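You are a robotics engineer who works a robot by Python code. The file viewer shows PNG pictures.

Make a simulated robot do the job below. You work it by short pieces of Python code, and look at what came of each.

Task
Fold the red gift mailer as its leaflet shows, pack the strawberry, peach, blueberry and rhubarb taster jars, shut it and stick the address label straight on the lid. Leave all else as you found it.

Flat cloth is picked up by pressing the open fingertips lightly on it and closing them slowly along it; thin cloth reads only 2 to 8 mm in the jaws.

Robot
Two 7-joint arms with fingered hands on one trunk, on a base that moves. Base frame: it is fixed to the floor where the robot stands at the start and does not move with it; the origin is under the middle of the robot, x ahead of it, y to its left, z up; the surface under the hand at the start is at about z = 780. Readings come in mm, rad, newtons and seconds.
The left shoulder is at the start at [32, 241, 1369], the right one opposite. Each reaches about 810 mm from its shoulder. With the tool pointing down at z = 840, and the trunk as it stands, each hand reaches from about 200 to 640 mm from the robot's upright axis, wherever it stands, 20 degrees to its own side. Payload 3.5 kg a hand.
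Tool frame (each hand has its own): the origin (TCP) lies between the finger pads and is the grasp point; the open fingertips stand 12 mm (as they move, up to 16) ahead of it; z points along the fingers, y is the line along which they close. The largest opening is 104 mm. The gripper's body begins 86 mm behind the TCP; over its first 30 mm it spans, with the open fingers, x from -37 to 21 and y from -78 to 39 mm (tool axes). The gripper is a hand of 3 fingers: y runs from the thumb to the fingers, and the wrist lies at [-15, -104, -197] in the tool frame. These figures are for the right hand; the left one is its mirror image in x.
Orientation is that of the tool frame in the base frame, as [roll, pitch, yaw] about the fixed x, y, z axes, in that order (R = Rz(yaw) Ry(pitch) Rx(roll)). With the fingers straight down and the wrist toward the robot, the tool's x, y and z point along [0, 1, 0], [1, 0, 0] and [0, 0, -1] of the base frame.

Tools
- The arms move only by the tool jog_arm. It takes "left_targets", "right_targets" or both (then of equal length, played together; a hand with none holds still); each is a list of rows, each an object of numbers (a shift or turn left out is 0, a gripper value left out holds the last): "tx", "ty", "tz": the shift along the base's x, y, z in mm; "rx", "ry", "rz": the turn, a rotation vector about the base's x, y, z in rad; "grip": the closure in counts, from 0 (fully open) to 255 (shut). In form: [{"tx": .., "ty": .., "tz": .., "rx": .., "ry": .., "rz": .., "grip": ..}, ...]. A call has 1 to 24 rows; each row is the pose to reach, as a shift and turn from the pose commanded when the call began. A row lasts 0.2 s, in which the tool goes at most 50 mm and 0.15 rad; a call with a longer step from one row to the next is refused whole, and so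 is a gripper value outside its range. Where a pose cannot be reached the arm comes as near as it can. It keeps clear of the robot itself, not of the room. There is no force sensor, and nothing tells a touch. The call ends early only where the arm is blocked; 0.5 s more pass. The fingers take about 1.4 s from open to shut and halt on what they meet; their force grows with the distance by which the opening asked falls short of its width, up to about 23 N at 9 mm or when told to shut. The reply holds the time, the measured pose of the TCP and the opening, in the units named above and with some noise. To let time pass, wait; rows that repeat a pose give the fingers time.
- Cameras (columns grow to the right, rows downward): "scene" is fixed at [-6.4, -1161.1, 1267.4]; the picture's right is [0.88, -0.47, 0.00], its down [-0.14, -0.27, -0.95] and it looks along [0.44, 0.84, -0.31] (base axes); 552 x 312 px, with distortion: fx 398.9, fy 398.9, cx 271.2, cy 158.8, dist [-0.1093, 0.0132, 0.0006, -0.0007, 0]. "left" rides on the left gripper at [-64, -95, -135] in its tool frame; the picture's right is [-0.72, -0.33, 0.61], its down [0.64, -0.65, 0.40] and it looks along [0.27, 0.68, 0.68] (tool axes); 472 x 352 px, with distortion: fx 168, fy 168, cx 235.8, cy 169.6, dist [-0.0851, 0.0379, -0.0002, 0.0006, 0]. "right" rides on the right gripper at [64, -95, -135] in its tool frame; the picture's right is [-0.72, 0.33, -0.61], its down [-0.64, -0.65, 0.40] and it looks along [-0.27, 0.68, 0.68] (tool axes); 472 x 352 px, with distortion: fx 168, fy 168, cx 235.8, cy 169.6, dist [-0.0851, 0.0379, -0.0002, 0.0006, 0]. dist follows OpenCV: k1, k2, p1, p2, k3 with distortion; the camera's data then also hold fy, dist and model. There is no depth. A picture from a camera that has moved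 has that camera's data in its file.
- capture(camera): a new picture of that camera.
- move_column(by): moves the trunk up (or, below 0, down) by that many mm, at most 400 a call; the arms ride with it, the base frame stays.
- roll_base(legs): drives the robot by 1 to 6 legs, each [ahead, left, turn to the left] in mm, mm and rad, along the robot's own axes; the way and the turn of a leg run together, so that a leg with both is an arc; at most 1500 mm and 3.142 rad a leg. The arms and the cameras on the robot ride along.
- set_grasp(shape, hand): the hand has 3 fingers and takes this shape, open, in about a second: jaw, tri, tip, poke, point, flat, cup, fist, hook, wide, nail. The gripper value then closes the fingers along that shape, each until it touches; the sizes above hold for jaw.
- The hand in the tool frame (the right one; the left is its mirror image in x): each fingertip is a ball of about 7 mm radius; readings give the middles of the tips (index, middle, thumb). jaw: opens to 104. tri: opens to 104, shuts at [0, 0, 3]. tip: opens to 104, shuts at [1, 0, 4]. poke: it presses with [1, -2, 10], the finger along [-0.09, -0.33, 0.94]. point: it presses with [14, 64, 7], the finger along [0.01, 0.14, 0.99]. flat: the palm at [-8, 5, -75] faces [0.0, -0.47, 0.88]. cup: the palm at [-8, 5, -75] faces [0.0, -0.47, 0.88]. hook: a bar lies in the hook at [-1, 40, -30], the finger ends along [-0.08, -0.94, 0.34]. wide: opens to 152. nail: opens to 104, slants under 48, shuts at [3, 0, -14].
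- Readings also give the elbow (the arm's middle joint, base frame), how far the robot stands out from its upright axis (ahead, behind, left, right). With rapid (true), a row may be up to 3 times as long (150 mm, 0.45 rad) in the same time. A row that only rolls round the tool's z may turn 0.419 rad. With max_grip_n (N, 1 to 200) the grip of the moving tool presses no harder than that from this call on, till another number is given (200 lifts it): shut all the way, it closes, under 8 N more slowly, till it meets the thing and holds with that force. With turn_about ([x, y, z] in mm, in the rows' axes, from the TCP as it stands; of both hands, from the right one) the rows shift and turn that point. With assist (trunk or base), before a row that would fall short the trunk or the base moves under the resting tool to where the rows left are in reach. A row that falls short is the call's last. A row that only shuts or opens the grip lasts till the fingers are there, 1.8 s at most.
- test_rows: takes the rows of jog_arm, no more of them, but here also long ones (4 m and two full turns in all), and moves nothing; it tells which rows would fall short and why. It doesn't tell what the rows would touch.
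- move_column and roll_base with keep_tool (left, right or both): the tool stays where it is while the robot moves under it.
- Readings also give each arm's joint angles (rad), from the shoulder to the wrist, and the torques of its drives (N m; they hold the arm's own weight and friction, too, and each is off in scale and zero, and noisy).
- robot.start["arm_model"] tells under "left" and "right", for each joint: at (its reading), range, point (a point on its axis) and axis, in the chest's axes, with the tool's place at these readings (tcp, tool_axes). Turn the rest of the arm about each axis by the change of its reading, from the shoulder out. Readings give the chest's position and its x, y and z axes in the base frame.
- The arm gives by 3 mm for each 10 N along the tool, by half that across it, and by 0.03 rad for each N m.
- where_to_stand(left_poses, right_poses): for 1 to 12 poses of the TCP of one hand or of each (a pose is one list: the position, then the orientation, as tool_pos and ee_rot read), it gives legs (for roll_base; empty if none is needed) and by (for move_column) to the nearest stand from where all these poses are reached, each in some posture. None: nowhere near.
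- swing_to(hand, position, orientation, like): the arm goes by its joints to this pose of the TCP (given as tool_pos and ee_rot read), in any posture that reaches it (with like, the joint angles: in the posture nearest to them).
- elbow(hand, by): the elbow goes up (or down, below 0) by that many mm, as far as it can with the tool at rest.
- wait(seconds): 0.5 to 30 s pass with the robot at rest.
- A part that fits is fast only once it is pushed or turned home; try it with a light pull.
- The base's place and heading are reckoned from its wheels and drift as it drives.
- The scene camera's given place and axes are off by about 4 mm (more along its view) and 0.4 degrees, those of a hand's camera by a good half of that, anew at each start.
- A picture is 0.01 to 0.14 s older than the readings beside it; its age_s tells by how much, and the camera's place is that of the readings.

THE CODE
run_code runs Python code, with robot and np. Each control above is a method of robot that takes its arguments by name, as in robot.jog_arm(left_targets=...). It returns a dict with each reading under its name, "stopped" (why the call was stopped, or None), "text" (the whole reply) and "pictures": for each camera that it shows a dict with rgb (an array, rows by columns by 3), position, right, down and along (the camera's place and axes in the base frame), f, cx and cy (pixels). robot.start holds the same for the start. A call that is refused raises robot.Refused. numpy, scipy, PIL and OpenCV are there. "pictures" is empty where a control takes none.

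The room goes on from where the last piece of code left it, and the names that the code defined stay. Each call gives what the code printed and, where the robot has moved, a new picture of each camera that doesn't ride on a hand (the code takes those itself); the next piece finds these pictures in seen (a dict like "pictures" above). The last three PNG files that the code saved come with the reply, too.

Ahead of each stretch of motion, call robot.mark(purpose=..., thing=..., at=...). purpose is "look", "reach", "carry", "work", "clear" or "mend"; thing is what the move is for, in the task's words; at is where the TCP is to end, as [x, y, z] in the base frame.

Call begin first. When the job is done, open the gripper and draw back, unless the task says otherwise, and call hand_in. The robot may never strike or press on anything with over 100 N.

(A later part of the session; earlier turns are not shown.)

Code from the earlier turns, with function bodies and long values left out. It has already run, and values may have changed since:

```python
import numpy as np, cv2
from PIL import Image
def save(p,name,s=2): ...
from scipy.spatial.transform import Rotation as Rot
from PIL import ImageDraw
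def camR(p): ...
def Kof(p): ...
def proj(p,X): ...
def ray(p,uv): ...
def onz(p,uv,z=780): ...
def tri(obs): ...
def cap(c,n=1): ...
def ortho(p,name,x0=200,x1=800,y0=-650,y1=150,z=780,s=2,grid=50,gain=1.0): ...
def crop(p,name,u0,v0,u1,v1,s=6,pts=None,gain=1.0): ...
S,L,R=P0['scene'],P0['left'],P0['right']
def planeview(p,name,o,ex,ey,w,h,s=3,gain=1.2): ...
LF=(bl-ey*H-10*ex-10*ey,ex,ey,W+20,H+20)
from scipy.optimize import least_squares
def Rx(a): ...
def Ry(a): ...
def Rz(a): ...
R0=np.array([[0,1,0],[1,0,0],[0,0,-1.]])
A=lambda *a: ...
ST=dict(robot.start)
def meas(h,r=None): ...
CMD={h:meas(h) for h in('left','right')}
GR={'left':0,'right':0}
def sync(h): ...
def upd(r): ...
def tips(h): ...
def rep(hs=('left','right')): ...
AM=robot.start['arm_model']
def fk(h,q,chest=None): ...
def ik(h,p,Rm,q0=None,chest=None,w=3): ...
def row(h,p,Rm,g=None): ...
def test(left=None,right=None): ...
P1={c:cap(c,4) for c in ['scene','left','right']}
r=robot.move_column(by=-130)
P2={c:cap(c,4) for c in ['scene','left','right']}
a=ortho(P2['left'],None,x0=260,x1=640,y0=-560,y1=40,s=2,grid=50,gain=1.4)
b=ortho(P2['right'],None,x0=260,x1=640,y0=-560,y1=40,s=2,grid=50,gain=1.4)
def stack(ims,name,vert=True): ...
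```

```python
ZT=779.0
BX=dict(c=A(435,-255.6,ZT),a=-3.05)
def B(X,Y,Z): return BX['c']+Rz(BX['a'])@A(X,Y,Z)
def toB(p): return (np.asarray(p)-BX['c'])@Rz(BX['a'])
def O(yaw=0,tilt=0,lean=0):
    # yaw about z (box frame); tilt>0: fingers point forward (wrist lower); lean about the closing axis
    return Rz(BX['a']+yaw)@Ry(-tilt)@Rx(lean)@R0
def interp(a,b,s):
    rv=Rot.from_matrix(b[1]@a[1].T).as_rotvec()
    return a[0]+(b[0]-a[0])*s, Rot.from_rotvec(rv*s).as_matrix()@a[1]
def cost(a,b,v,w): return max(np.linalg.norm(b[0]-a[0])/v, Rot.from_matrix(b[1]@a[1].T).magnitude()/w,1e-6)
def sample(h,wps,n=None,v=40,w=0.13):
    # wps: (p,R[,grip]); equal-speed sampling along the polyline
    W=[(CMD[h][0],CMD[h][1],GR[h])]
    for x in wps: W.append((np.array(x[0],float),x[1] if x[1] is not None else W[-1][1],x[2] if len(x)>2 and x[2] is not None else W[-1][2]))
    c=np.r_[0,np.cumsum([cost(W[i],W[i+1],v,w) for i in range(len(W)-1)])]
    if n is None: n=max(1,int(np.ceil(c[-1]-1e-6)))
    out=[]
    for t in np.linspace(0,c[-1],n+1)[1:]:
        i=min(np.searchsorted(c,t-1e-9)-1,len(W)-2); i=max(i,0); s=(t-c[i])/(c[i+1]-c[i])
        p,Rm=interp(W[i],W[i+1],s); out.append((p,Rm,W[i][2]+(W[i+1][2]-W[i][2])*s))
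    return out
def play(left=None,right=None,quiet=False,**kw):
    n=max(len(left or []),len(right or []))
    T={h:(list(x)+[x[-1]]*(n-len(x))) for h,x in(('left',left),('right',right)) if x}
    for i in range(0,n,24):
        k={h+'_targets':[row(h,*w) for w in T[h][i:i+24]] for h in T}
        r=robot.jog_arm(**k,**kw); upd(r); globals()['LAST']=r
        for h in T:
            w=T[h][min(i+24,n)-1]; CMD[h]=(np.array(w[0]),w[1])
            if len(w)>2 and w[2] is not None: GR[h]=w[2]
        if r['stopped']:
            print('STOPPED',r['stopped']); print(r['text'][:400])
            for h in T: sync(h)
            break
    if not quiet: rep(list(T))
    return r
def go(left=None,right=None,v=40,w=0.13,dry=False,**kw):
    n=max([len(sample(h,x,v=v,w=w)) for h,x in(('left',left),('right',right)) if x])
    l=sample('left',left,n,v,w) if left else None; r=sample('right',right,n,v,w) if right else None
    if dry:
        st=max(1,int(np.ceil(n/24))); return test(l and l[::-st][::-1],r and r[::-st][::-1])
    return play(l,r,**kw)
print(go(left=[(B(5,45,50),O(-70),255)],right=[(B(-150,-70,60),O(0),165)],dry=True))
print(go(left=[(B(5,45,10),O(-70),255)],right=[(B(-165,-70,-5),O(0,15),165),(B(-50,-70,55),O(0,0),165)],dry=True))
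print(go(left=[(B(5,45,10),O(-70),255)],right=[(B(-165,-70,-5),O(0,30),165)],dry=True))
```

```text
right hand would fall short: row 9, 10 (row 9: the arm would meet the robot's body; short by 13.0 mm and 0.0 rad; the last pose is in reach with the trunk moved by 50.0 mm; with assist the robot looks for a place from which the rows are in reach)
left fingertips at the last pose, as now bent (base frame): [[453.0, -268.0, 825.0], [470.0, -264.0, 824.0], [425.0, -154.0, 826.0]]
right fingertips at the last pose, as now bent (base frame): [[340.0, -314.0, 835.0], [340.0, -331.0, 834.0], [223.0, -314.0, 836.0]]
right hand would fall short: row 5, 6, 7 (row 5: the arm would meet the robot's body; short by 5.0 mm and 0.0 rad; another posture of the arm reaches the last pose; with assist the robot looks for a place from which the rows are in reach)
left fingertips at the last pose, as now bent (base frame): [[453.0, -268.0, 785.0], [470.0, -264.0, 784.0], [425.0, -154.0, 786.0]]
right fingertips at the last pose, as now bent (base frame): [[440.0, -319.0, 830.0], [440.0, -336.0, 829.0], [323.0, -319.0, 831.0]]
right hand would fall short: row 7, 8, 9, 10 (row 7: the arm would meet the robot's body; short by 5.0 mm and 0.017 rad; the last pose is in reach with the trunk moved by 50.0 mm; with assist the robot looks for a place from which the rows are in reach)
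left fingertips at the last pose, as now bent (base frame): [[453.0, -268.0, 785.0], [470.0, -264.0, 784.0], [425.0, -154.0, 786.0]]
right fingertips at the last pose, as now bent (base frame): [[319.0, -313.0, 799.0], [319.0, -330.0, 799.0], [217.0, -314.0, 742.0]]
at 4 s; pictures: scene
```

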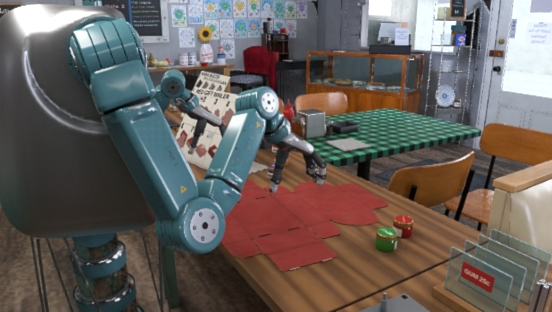

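```python
for yaw,tilt in[(30,0),(45,0),(45,20),(60,30),(45,40)]:
    print(yaw,tilt,go(left=[(B(5,45,10),O(-70),255)],right=[(B(-145,-80,40),O(yaw,tilt),165),(B(-150,-80,0),O(yaw,tilt),165)],dry=True).split('\n')[0])
robot.mark(purpose='reach',thing='front wall of the red gift mailer',at=B(-110,-110,70).tolist())
r=robot.set_grasp(shape='nail',hand='right'); upd(r); print(ST['right_fingertips'],ST['right_gripper_width'])
go(left=[(B(5,60,50),O(-70),255)],right=[(B(-110,-110,70),O(35),175)])
print(ST['right_fingertips'],ST['left_fingertips'])
P3={c:cap(c,4) for c in ['scene','left','right']}
save(P3['left'],'a.png',2);save(P3['right'],'b.png',2)
```

```text
30 0 every row is in reach
45 0 every row is in reach
45 20 every row is in reach
60 30 every row is in reach
45 40 every row is in reach
[[1.0, 57.7, 3.1], [-9.4, -2.5, -41.1], [-0.1, -58.8, 2.6]] 103.3
t 7.8 stopped None
left [ 442.8 -195.8  829. ] err [-0.4  0.2  0. ] [-0.1 -0.   0.1] w 3.4 q [0.5, 0.27, -0.56, 1.66, 0.85, -1.34, -0.68] tq [9.33, 0.18, 2.8, 4.22, 0.3, 0.55, -0.05] elb [192.0, 51.2, 979.0]
   tips [[438.5, -203.3, 823.6], [455.2, -200.5, 824.9], [437.5, -183.1, 826.1]]
right [ 319.  -358.8  847.9] err [-0.3  0.8 -1.1] [-0.  -0.1  0.1] w 37.1 q [-0.02, 0.43, -0.58, 2.36, 0.16, -1.36, 0.22] tq [2.97, 0.59, 1.8, 4.96, 0.1, 0.69, 0.11] elb [47.6, -608.5, 955.2]
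   tips [[337.7, -344.4, 861.6], [319.9, -368.6, 895.1], [296.6, -370.6, 863.8]]
[[2.3, 23.5, -13.7], [-8.9, -4.4, -47.2], [1.9, -25.2, -15.9]] [[-6.3, 5.9, 5.4], [10.5, 8.1, 4.1], [-1.3, -13.7, 2.9]]
at 8 s; pictures: scene, a.png, b.png
```

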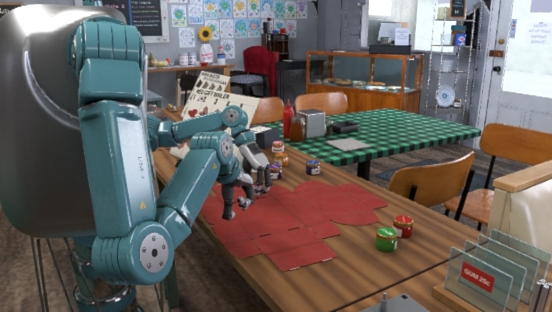

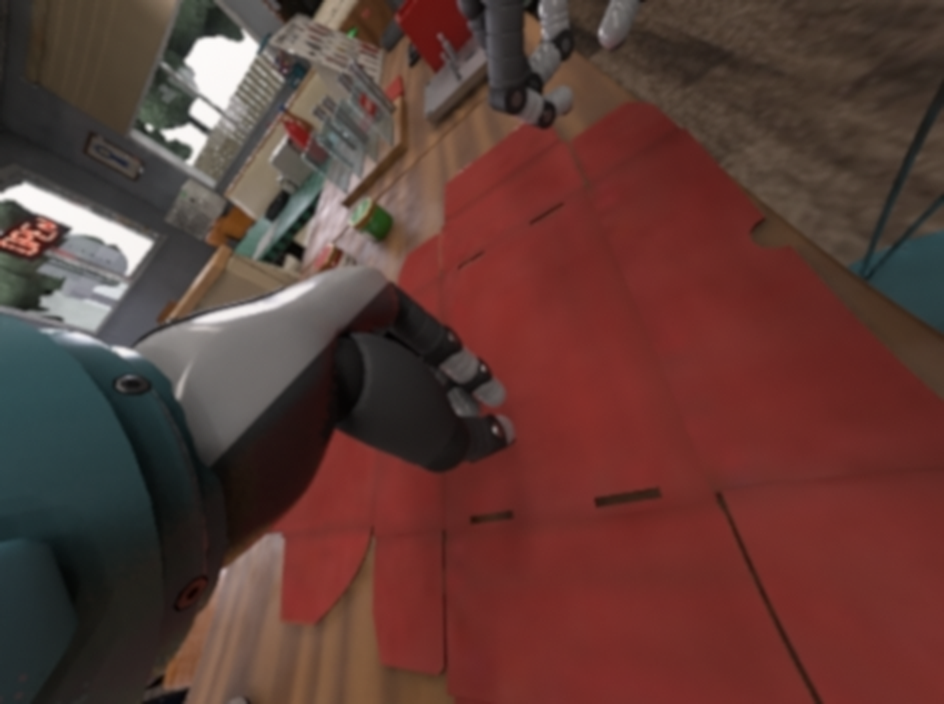

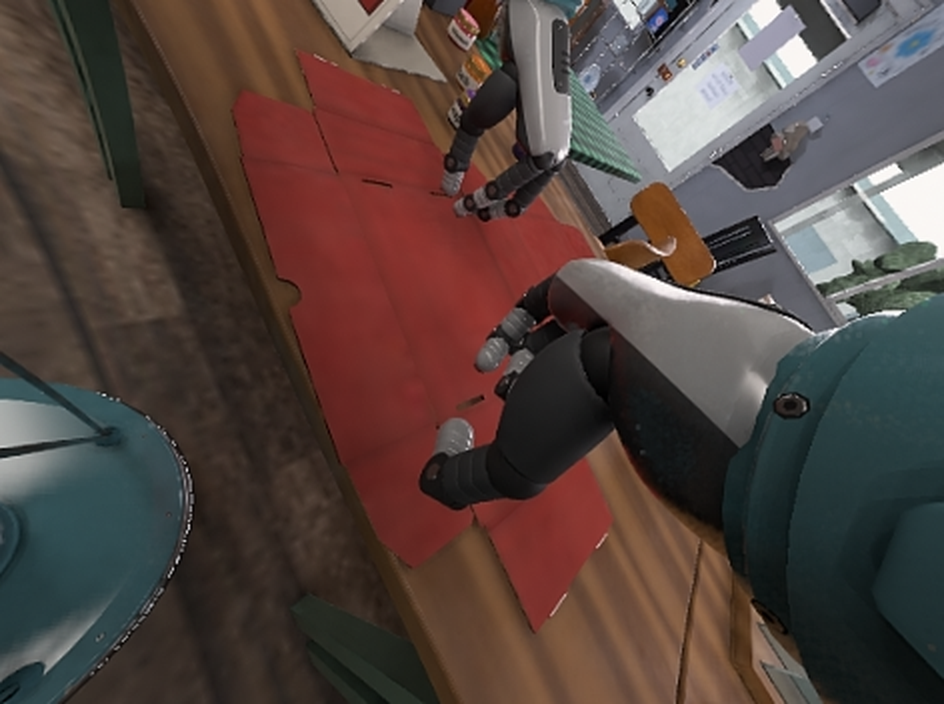

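```python
t=tips('right'); tl=tips('left')
a=crop(P3['scene'],None,210,165,285,230,11,pts=np.r_[t,tl],gain=1.3)
b=crop(P3['left'],None,235,0,335,75,8,pts=t,gain=1.3)
stack([a,b],'a.png',False)
crop(P3['right'],'b.png',195,130,300,265,9,pts=t,gain=1.5)
```

```text
at 8 s; pictures: a.png, b.png
```

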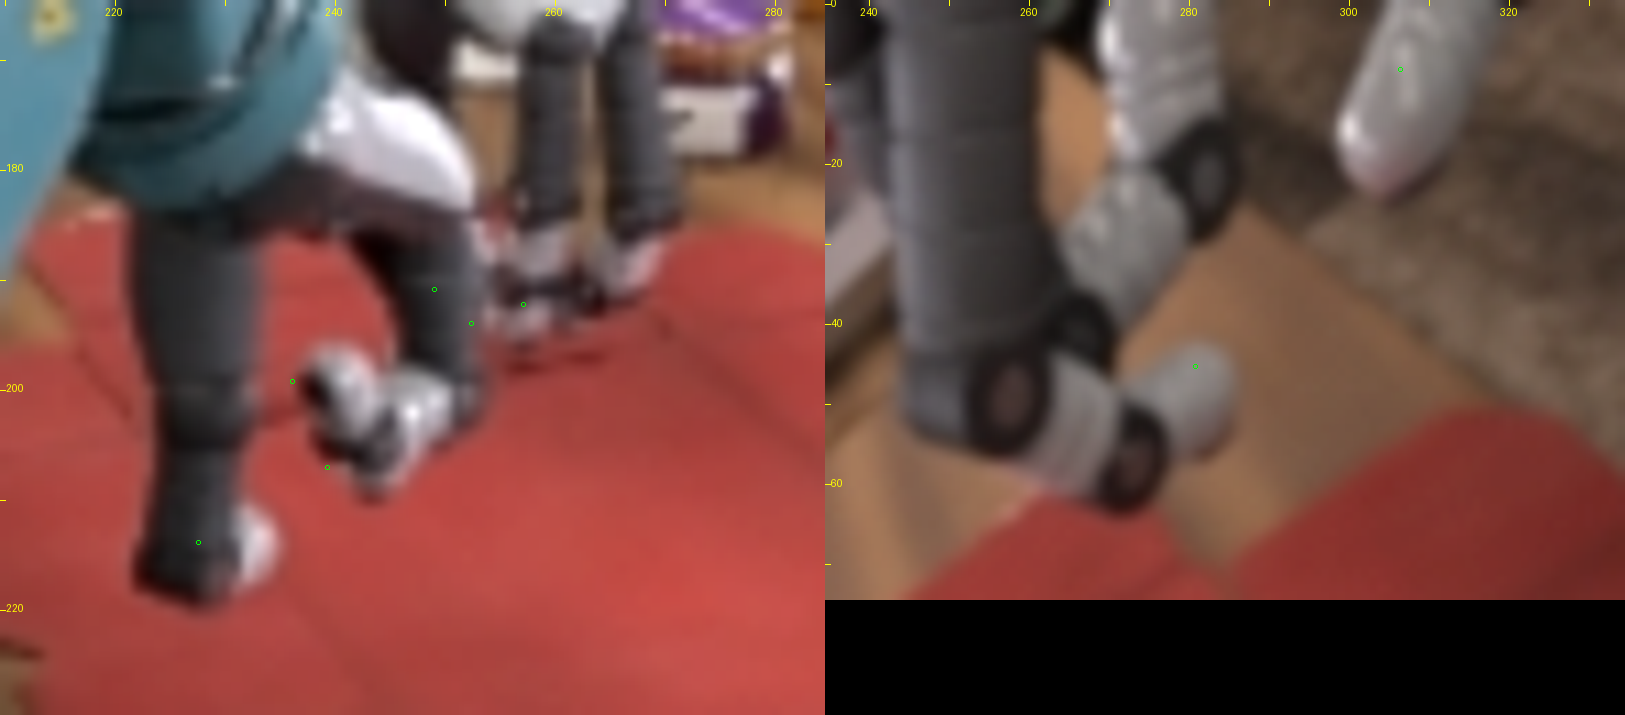

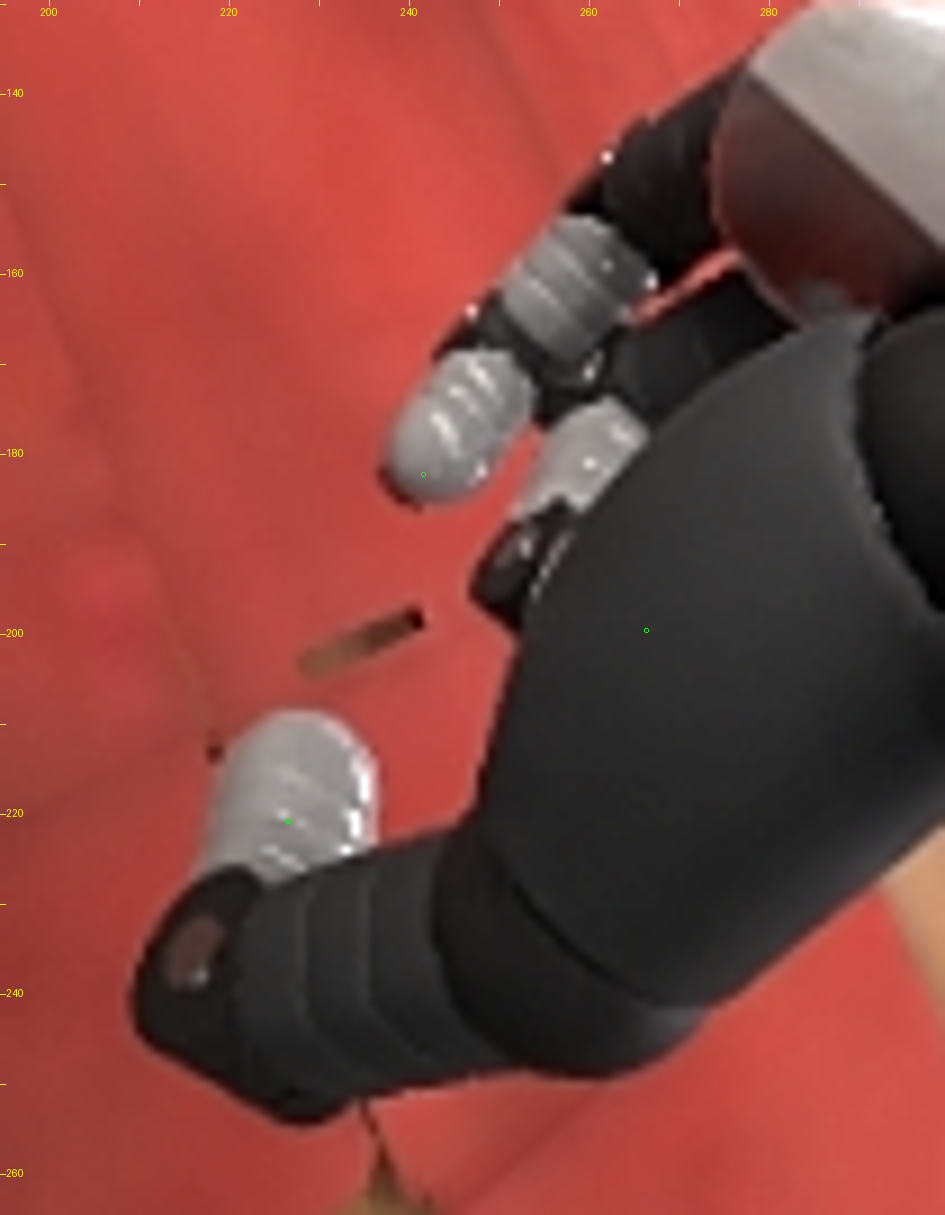

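```python
def sideview(p,h,name=None,x=2,s=8,y0=-75,y1=75,z0=-70,z1=20,gain=1.5,pose=None):
    P_,Rm=pose or meas(h)
    I=planeview(p,None,P_+Rm@A(x,y0,z0),Rm[:,1],Rm[:,2],y1-y0,z1-z0,s=s,gain=gain)
    D=ImageDraw.Draw(I)
    for y in range(-70,80,10):
        for z in range(-70,30,10):
            u=(y-y0)*s;v=(z-z0)*s; D.line([u-2,v,u+2,v],fill=(0,255,255));D.line([u,v-2,u,v+2],fill=(0,255,255))
        D.text(((y-y0)*s,0),str(y),fill=(255,255,0))
    for z in range(-70,30,10): D.text((0,(z-z0)*s),str(z),fill=(255,255,0))
    for t in ST[h+'_fingertips']:
        u=(t[1]-y0)*s;v=(t[2]-z0)*s; D.ellipse([u-7*s,v-7*s,u+7*s,v+7*s],outline=(0,255,0))
    if name:I.save(name)
    return I
stack([sideview(P3['right'],'right',s=7),sideview(P3['scene'],'right',s=7)],'a.png')
a=sideview(P2['right'],'right',s=7,x=0,pose=(A(440.8,-418.8,928.4),R0),z1=30)
b=sideview(P3['right'],'left',s=7,x=-3)
stack([a,b],'b.png')
```

```text
at 8 s; pictures: a.png, b.png
```

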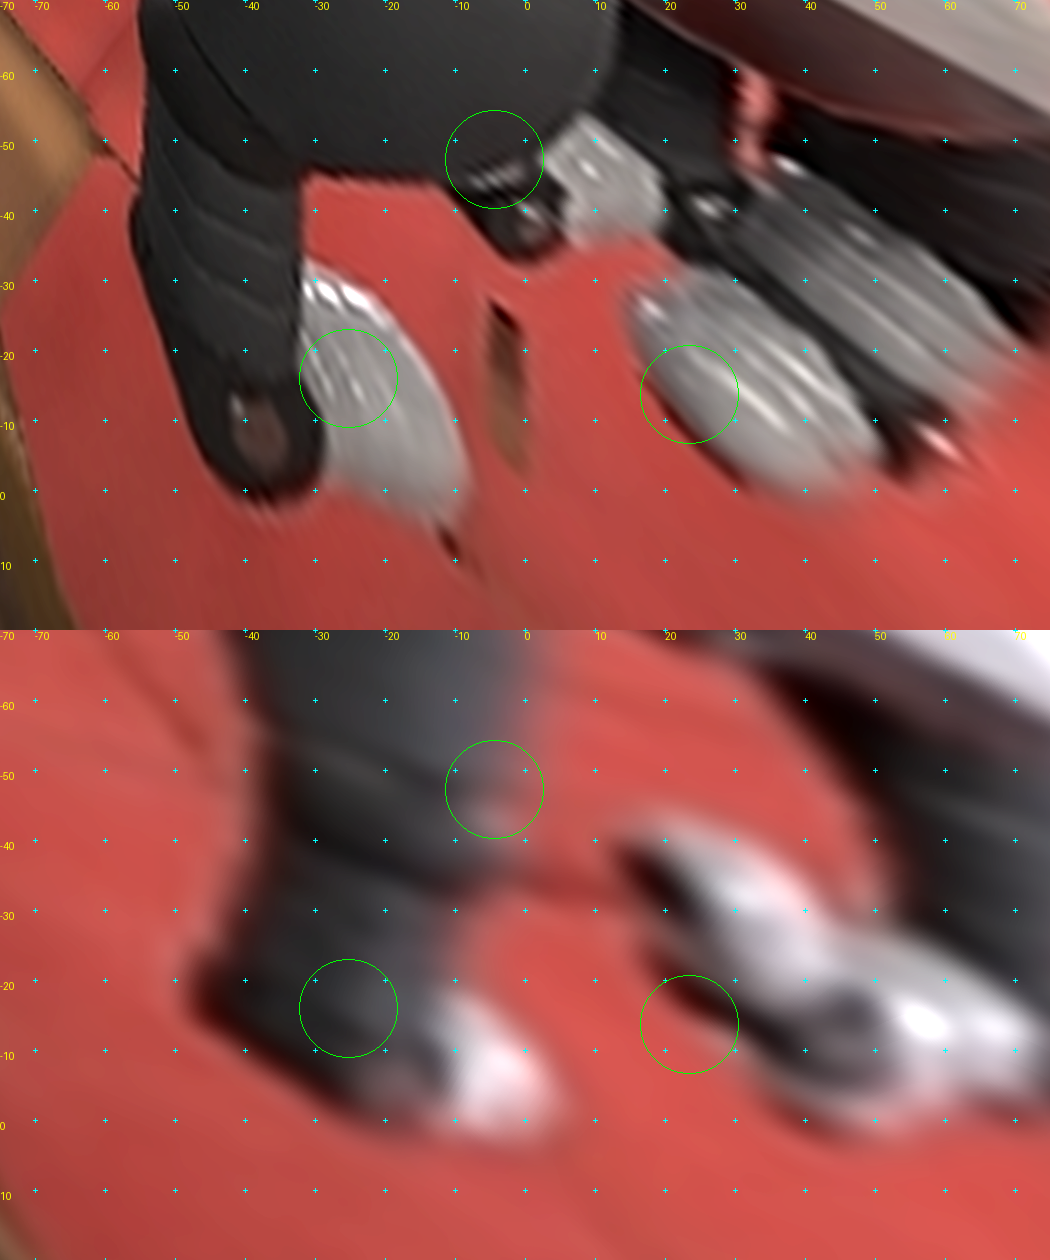

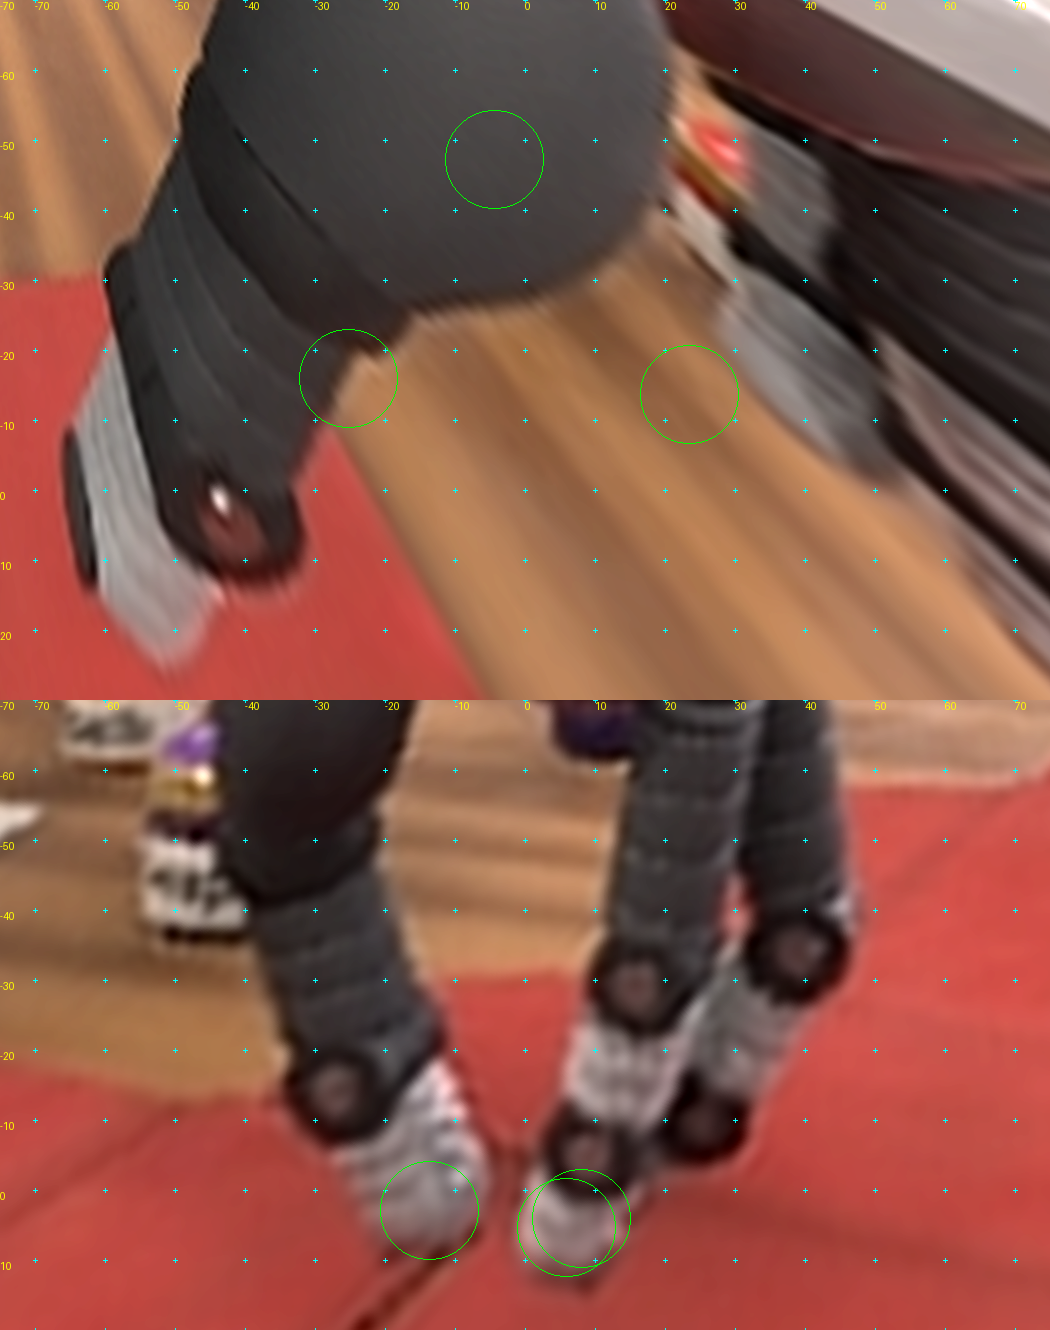

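```python
def jac(h):
    q=np.array(ST[h+'_joint angles']); p0,R_,_=fk(h,q); J=np.zeros((6,7))
    for i in range(7):
        d=np.zeros(7);d[i]=1e-4; p,Rm,_=fk(h,q+d); J[:3,i]=(p-p0)/1e-4/1000; J[3:,i]=Rot.from_matrix(Rm@R_.T).as_rotvec()/1e-4
    return J
TQ={}
def tare(h): TQ[h]=np.array(ST[h+'_joint torques'])
def force(h):
    J=jac(h)[:3]; return -np.linalg.lstsq(J.T,np.array(ST[h+'_joint torques'])-TQ[h],rcond=None)[0]
robot.mark(purpose='reach',thing='base panel of the red gift mailer',at=B(5,40,10).tolist())
go(left=[(B(5,40,18),O(-70),255)],v=25); tare('left')
for z in (13,10):
    go(left=[(B(5,40,z),O(-70),255)]); print('F',force('left'),ST['left_fingertips'])
```

```text
t 8.7 stopped None
left [ 442.3 -215.3  798. ] err [0.2 0.6 1. ] [0.  0.  0.1] w 0.0 q [0.48, 0.22, -0.6, 1.56, 0.81, -1.25, -0.72] tq [8.71, -1.02, 2.65, 4.42, 0.34, 0.48, 0.01] elb [187.7, 34.3, 970.1]
   tips [[437.7, -220.1, 794.2], [451.6, -213.5, 795.9], [441.9, -211.5, 796.8]]
t 9.3 stopped None
left [ 441.8 -214.6  794. ] err [-0.3  1.3  2. ] [-0.2 -0.2  0.1] w 0.0 q [0.48, 0.22, -0.6, 1.55, 0.81, -1.24, -0.72] tq [6.14, 0.11, 1.76, 2.53, 0.06, 0.05, -0.03] elb [188.3, 34.9, 973.4]
   tips [[437.1, -217.3, 789.7], [450.8, -213.1, 791.3], [441.4, -210.8, 792.8]]
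F [ 0.6 -0.2  5.7] [[-5.3, 1.2, 4.3], [9.0, 1.2, 2.7], [0.7, -3.8, 1.2]]
t 9.8 stopped None
left [ 441.9 -215.   793.8] err [-0.2  0.9  4.8] [-0.2 -0.2  0.1] w 0.0 q [0.48, 0.22, -0.6, 1.54, 0.81, -1.23, -0.73] tq [5.68, -0.19, 0.72, 0.82, -0.46, 0.19, -0.25] elb [188.3, 34.9, 973.4]
   tips [[439.1, -219.0, 791.5], [450.9, -213.5, 791.1], [441.5, -211.2, 792.6]]
F [-3.4  3.1 12.6] [[-3.9, 3.0, 2.3], [9.0, 1.2, 2.7], [0.7, -3.8, 1.2]]
at 10 s; pictures: scene
```

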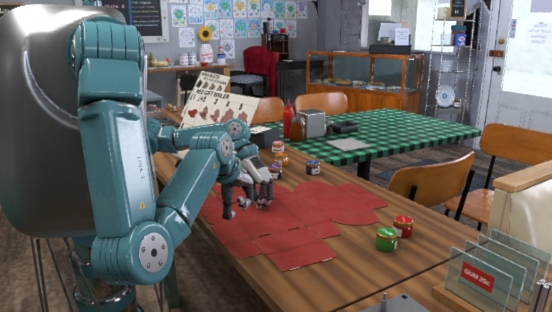

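```python
def bytip(h,X,Rm,i=2,g=None,tip=None):
    t=np.array(ST[h+'_fingertips'][i] if tip is None else tip); return (X-Rm@t,Rm,g)
BX['c']=A(409,-255.6,ZT)
Rf=O(48,35)
wr=[bytip('right',B(-172,-80,35),Rf)]
print(go(right=wr+[bytip('right',B(-172,-80,-10),Rf),bytip('right',B(-145,-80,-10),Rf)],dry=True))
robot.mark(purpose='work',thing='red gift mailer (draw its front wall over the table edge)',at=(CMD['left'][0]+A(-26,0,0)).tolist())
go(left=[(CMD['left'][0]+A(-26,0,1),None)],right=wr)
print(force('left'))
def look(n=3):
    global V
    V={c:cap(c,n) for c in ['scene','left','right']}; HIST.append((ST['t'],V)); return V
HIST=[]
look()
a=ortho(V['left'],None,x0=220,x1=560,y0=-540,y1=-40,s=2,z=781,gain=1.4);b=ortho(V['right'],None,x0=220,x1=560,y0=-540,y1=-40,s=2,z=781,gain=1.4)
stack([a,b],'a.png')
```

```text
every row is in reach
right fingertips at the last pose, as now bent (base frame): [[288.0, -299.0, 794.0], [267.0, -336.0, 805.0], [260.0, -327.0, 768.0]]
t 11.5 stopped None
left [ 419.4 -217.3  793.9] err [ 3.3 -1.4  3.9] [-0.2 -0.5  0.2] w 0.0 q [0.42, 0.25, -0.61, 1.65, 0.78, -1.24, -0.68] tq [3.23, 1.08, 0.4, 1.54, 0.14, -0.75, 0.01] elb [167.5, 42.9, 964.2]
   tips [[416.6, -221.3, 791.6], [428.4, -215.8, 791.3], [419.0, -213.5, 792.7]]
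right [ 253.7 -308.   814.6] err [-0.5 -0.2 -0.3] [-0.2  0.1  0.2] w 33.2 q [-0.46, 0.57, -0.62, 2.13, -0.06, -0.11, 0.13] tq [-0.67, 2.08, 0.31, 5.85, 0.2, 0.79, 0.18] elb [-60.7, -650.1, 1003.4]
   tips [[260.2, -298.2, 839.3], [238.5, -335.9, 850.9], [232.5, -326.6, 813.9]]
[ 4.8 -1.3  8.3]
at 11 s; pictures: scene, a.png
```

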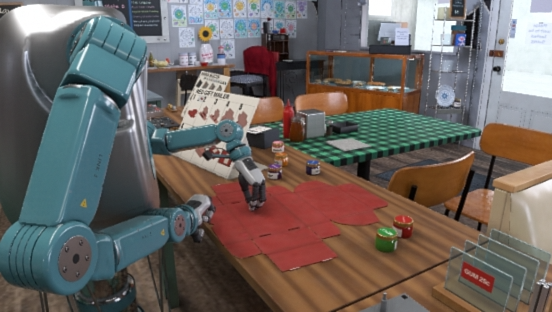

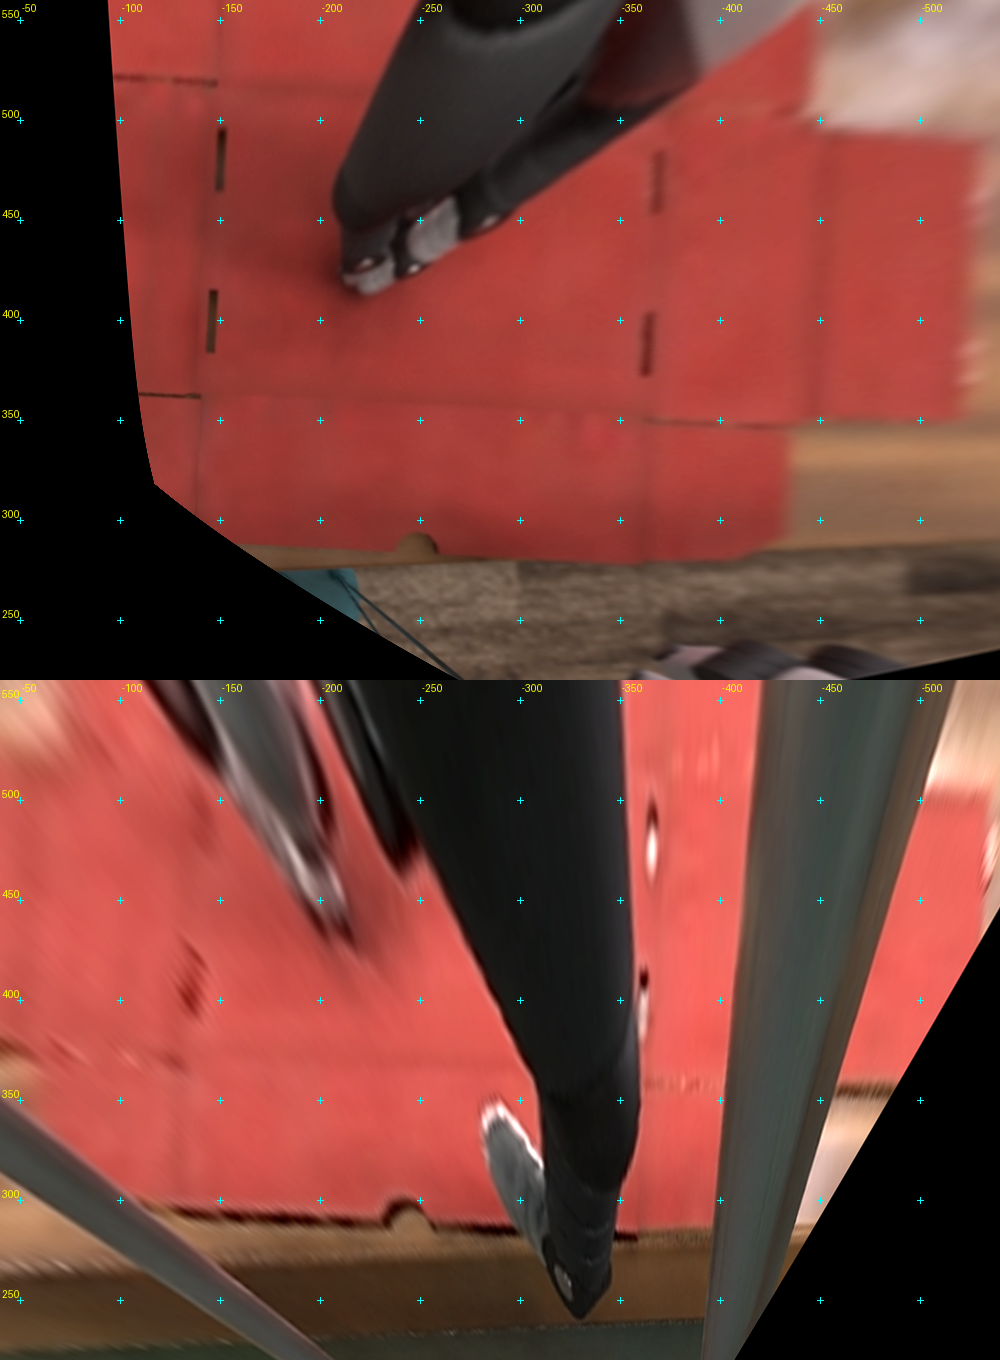

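```python
BX['c']=A(435,-255.6,ZT)
save(V['right'],'a.png',3)
stack([sideview(V['right'],'left',s=7,x=-3),sideview(V['scene'],'left',s=7,x=-3)],'b.png')
```

```text
at 11 s; pictures: a.png, b.png
```

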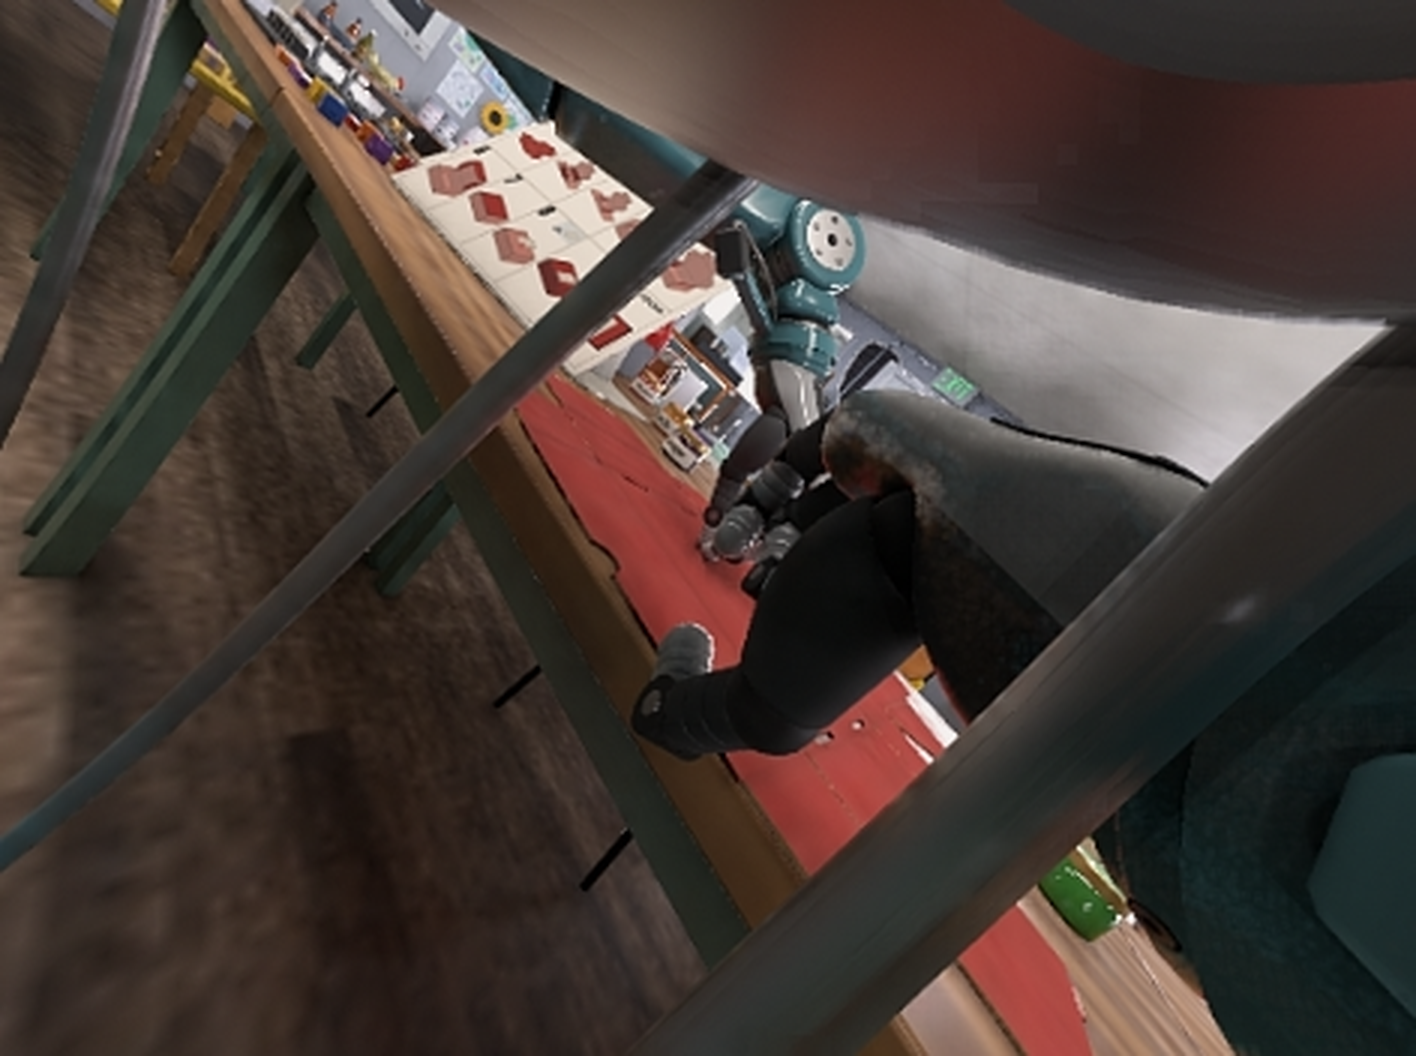

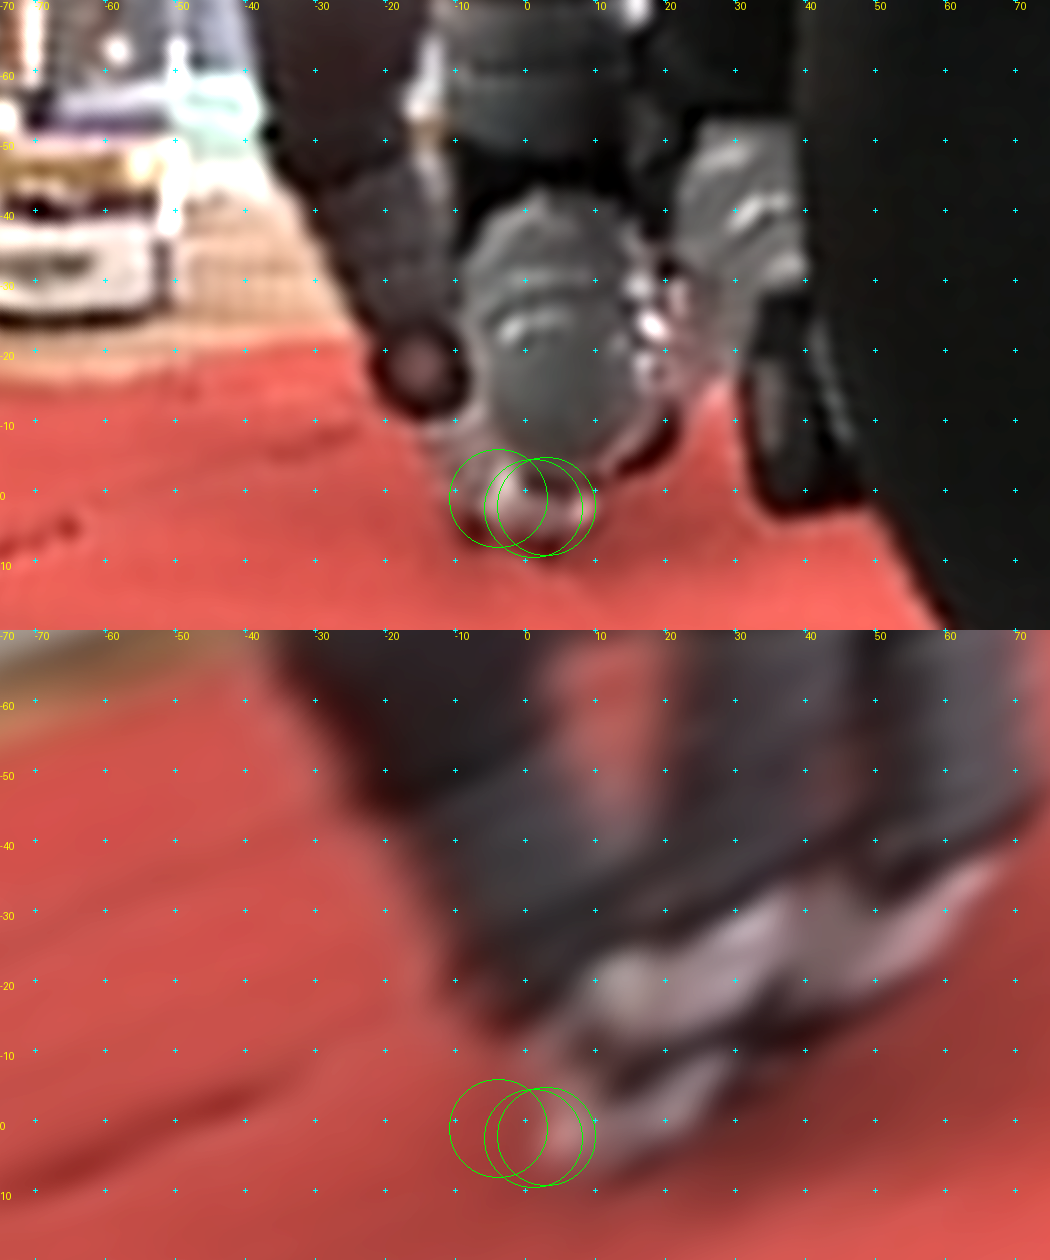

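```python
ZT=780.0; BX['c'][2]=ZT
def thumbE(h): return np.array(ST[h+'_fingertips'][2])+3.5*A(0,.92,.39)
E=thumbE('right'); print(E)
robot.mark(purpose='reach',thing='front wall of the red gift mailer',at=bytip('right',B(-156.5,-100,-4),Rf,tip=E)[0].tolist())
go(right=[bytip('right',B(-170,-98,-2),Rf,tip=E),bytip('right',B(-163,-100,-4),Rf,tip=E)],v=25); tare('right')
go(right=[bytip('right',B(-156.5,-100,-4),Rf,tip=E)]); print(force('right'),ST['right_fingertips'])
look(); 
a=crop(V['right'],None,180,160,290,290,6,gain=1.8,pts=[B(-151.5,y,1) for y in range(-110,0,10)])
b=crop(V['left'],None,300,20,440,150,6,gain=1.5,pts=[B(-151.5,y,1) for y in range(-110,0,10)])
stack([a,b],'a.png',False)
```

```text
[  1.9 -20.3 -14. ]
t 12.4 stopped None
right [ 285.9 -330.7  775.8] err [ 0.2  0.  -0.3] [-0.2  0.2  0.3] w 33.2 q [-0.32, 0.61, -0.64, 1.95, 0.0, 0.01, 0.18] tq [0.22, 2.3, 1.32, 5.54, 0.18, 0.8, 0.14] elb [-26.9, -657.6, 993.4]
   tips [[292.4, -320.9, 800.5], [270.7, -358.6, 812.1], [264.8, -349.3, 775.1]]
t 13.1 stopped None
right [ 290.8 -331.2  775. ] err [-1.4 -0.1 -1.1] [-0.3  0.5  0.2] w 33.7 q [-0.3, 0.62, -0.65, 1.94, 0.01, -0.0, 0.19] tq [1.78, 1.29, 2.9, 5.53, -0.11, 0.9, -0.03] elb [-23.1, -661.5, 993.5]
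   tips [[297.4, -321.4, 799.6], [275.8, -359.0, 811.4], [268.1, -349.3, 773.2]]
[-5.1 -1.9  1.8] [[2.3, 23.5, -13.7], [-8.9, -4.4, -47.2], [3.3, -24.8, -14.8]]
at 13 s; pictures: scene, a.png
```

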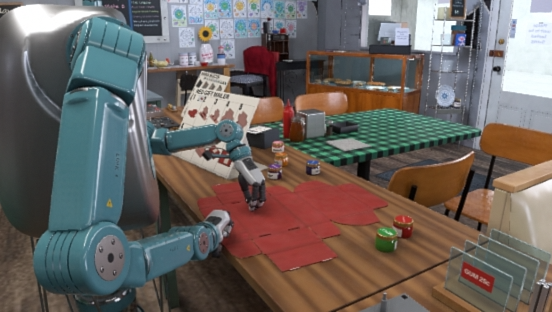

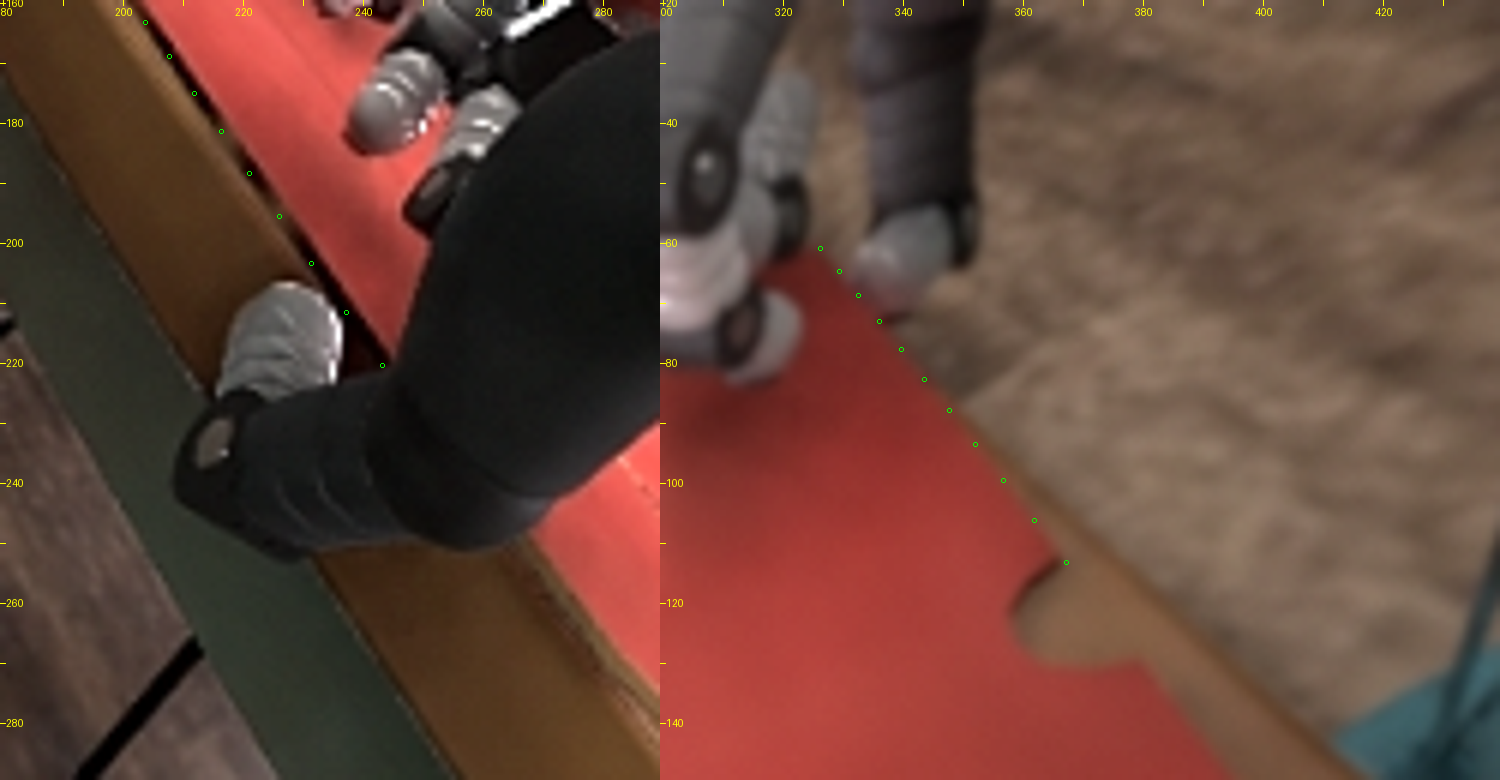

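```python
def fpt(phi,rho,Y=-100): 
    a=np.radians(phi); return B(-78-rho*np.cos(a),Y,1+rho*np.sin(a))
robot.mark(purpose='work',thing='front wall of the red gift mailer (fold up)',at=bytip('right',fpt(100,60,-90),Rf,tip=E)[0].tolist())
play(right=[bytip('right',fpt(a,r_),Rf,tip=E) for a,r_ in[(-1,78.5),(2,78.5),(6,77.5),(11,76),(16,74.5),(21,73)]]); print(force('right'),ST['right_fingertips'])
look(); 
a=crop(V['right'],None,120,100,320,300,4,gain=1.5)
b=crop(V['left'],None,240,0,440,200,4,gain=1.5)
stack([a,b],'a.png',False)
```

```text
t 14.8 stopped None
right [ 300.8 -331.9  804.3] err [-1.7 -0.3 -3. ] [-0.5  0.5  0.1] w 34.1 q [-0.28, 0.66, -0.64, 2.05, 0.04, -0.1, 0.21] tq [3.44, 1.64, 2.31, 7.56, 0.12, 1.97, 0.15] elb [-15.8, -671.0, 999.2]
   tips [[307.4, -322.0, 828.9], [285.7, -359.6, 840.8], [279.2, -352.1, 802.3]]
[-4.1 -1.4 -3.6] [[2.3, 23.5, -13.7], [-8.9, -4.4, -47.2], [1.0, -25.5, -15.0]]
at 15 s; pictures: scene, a.png
```

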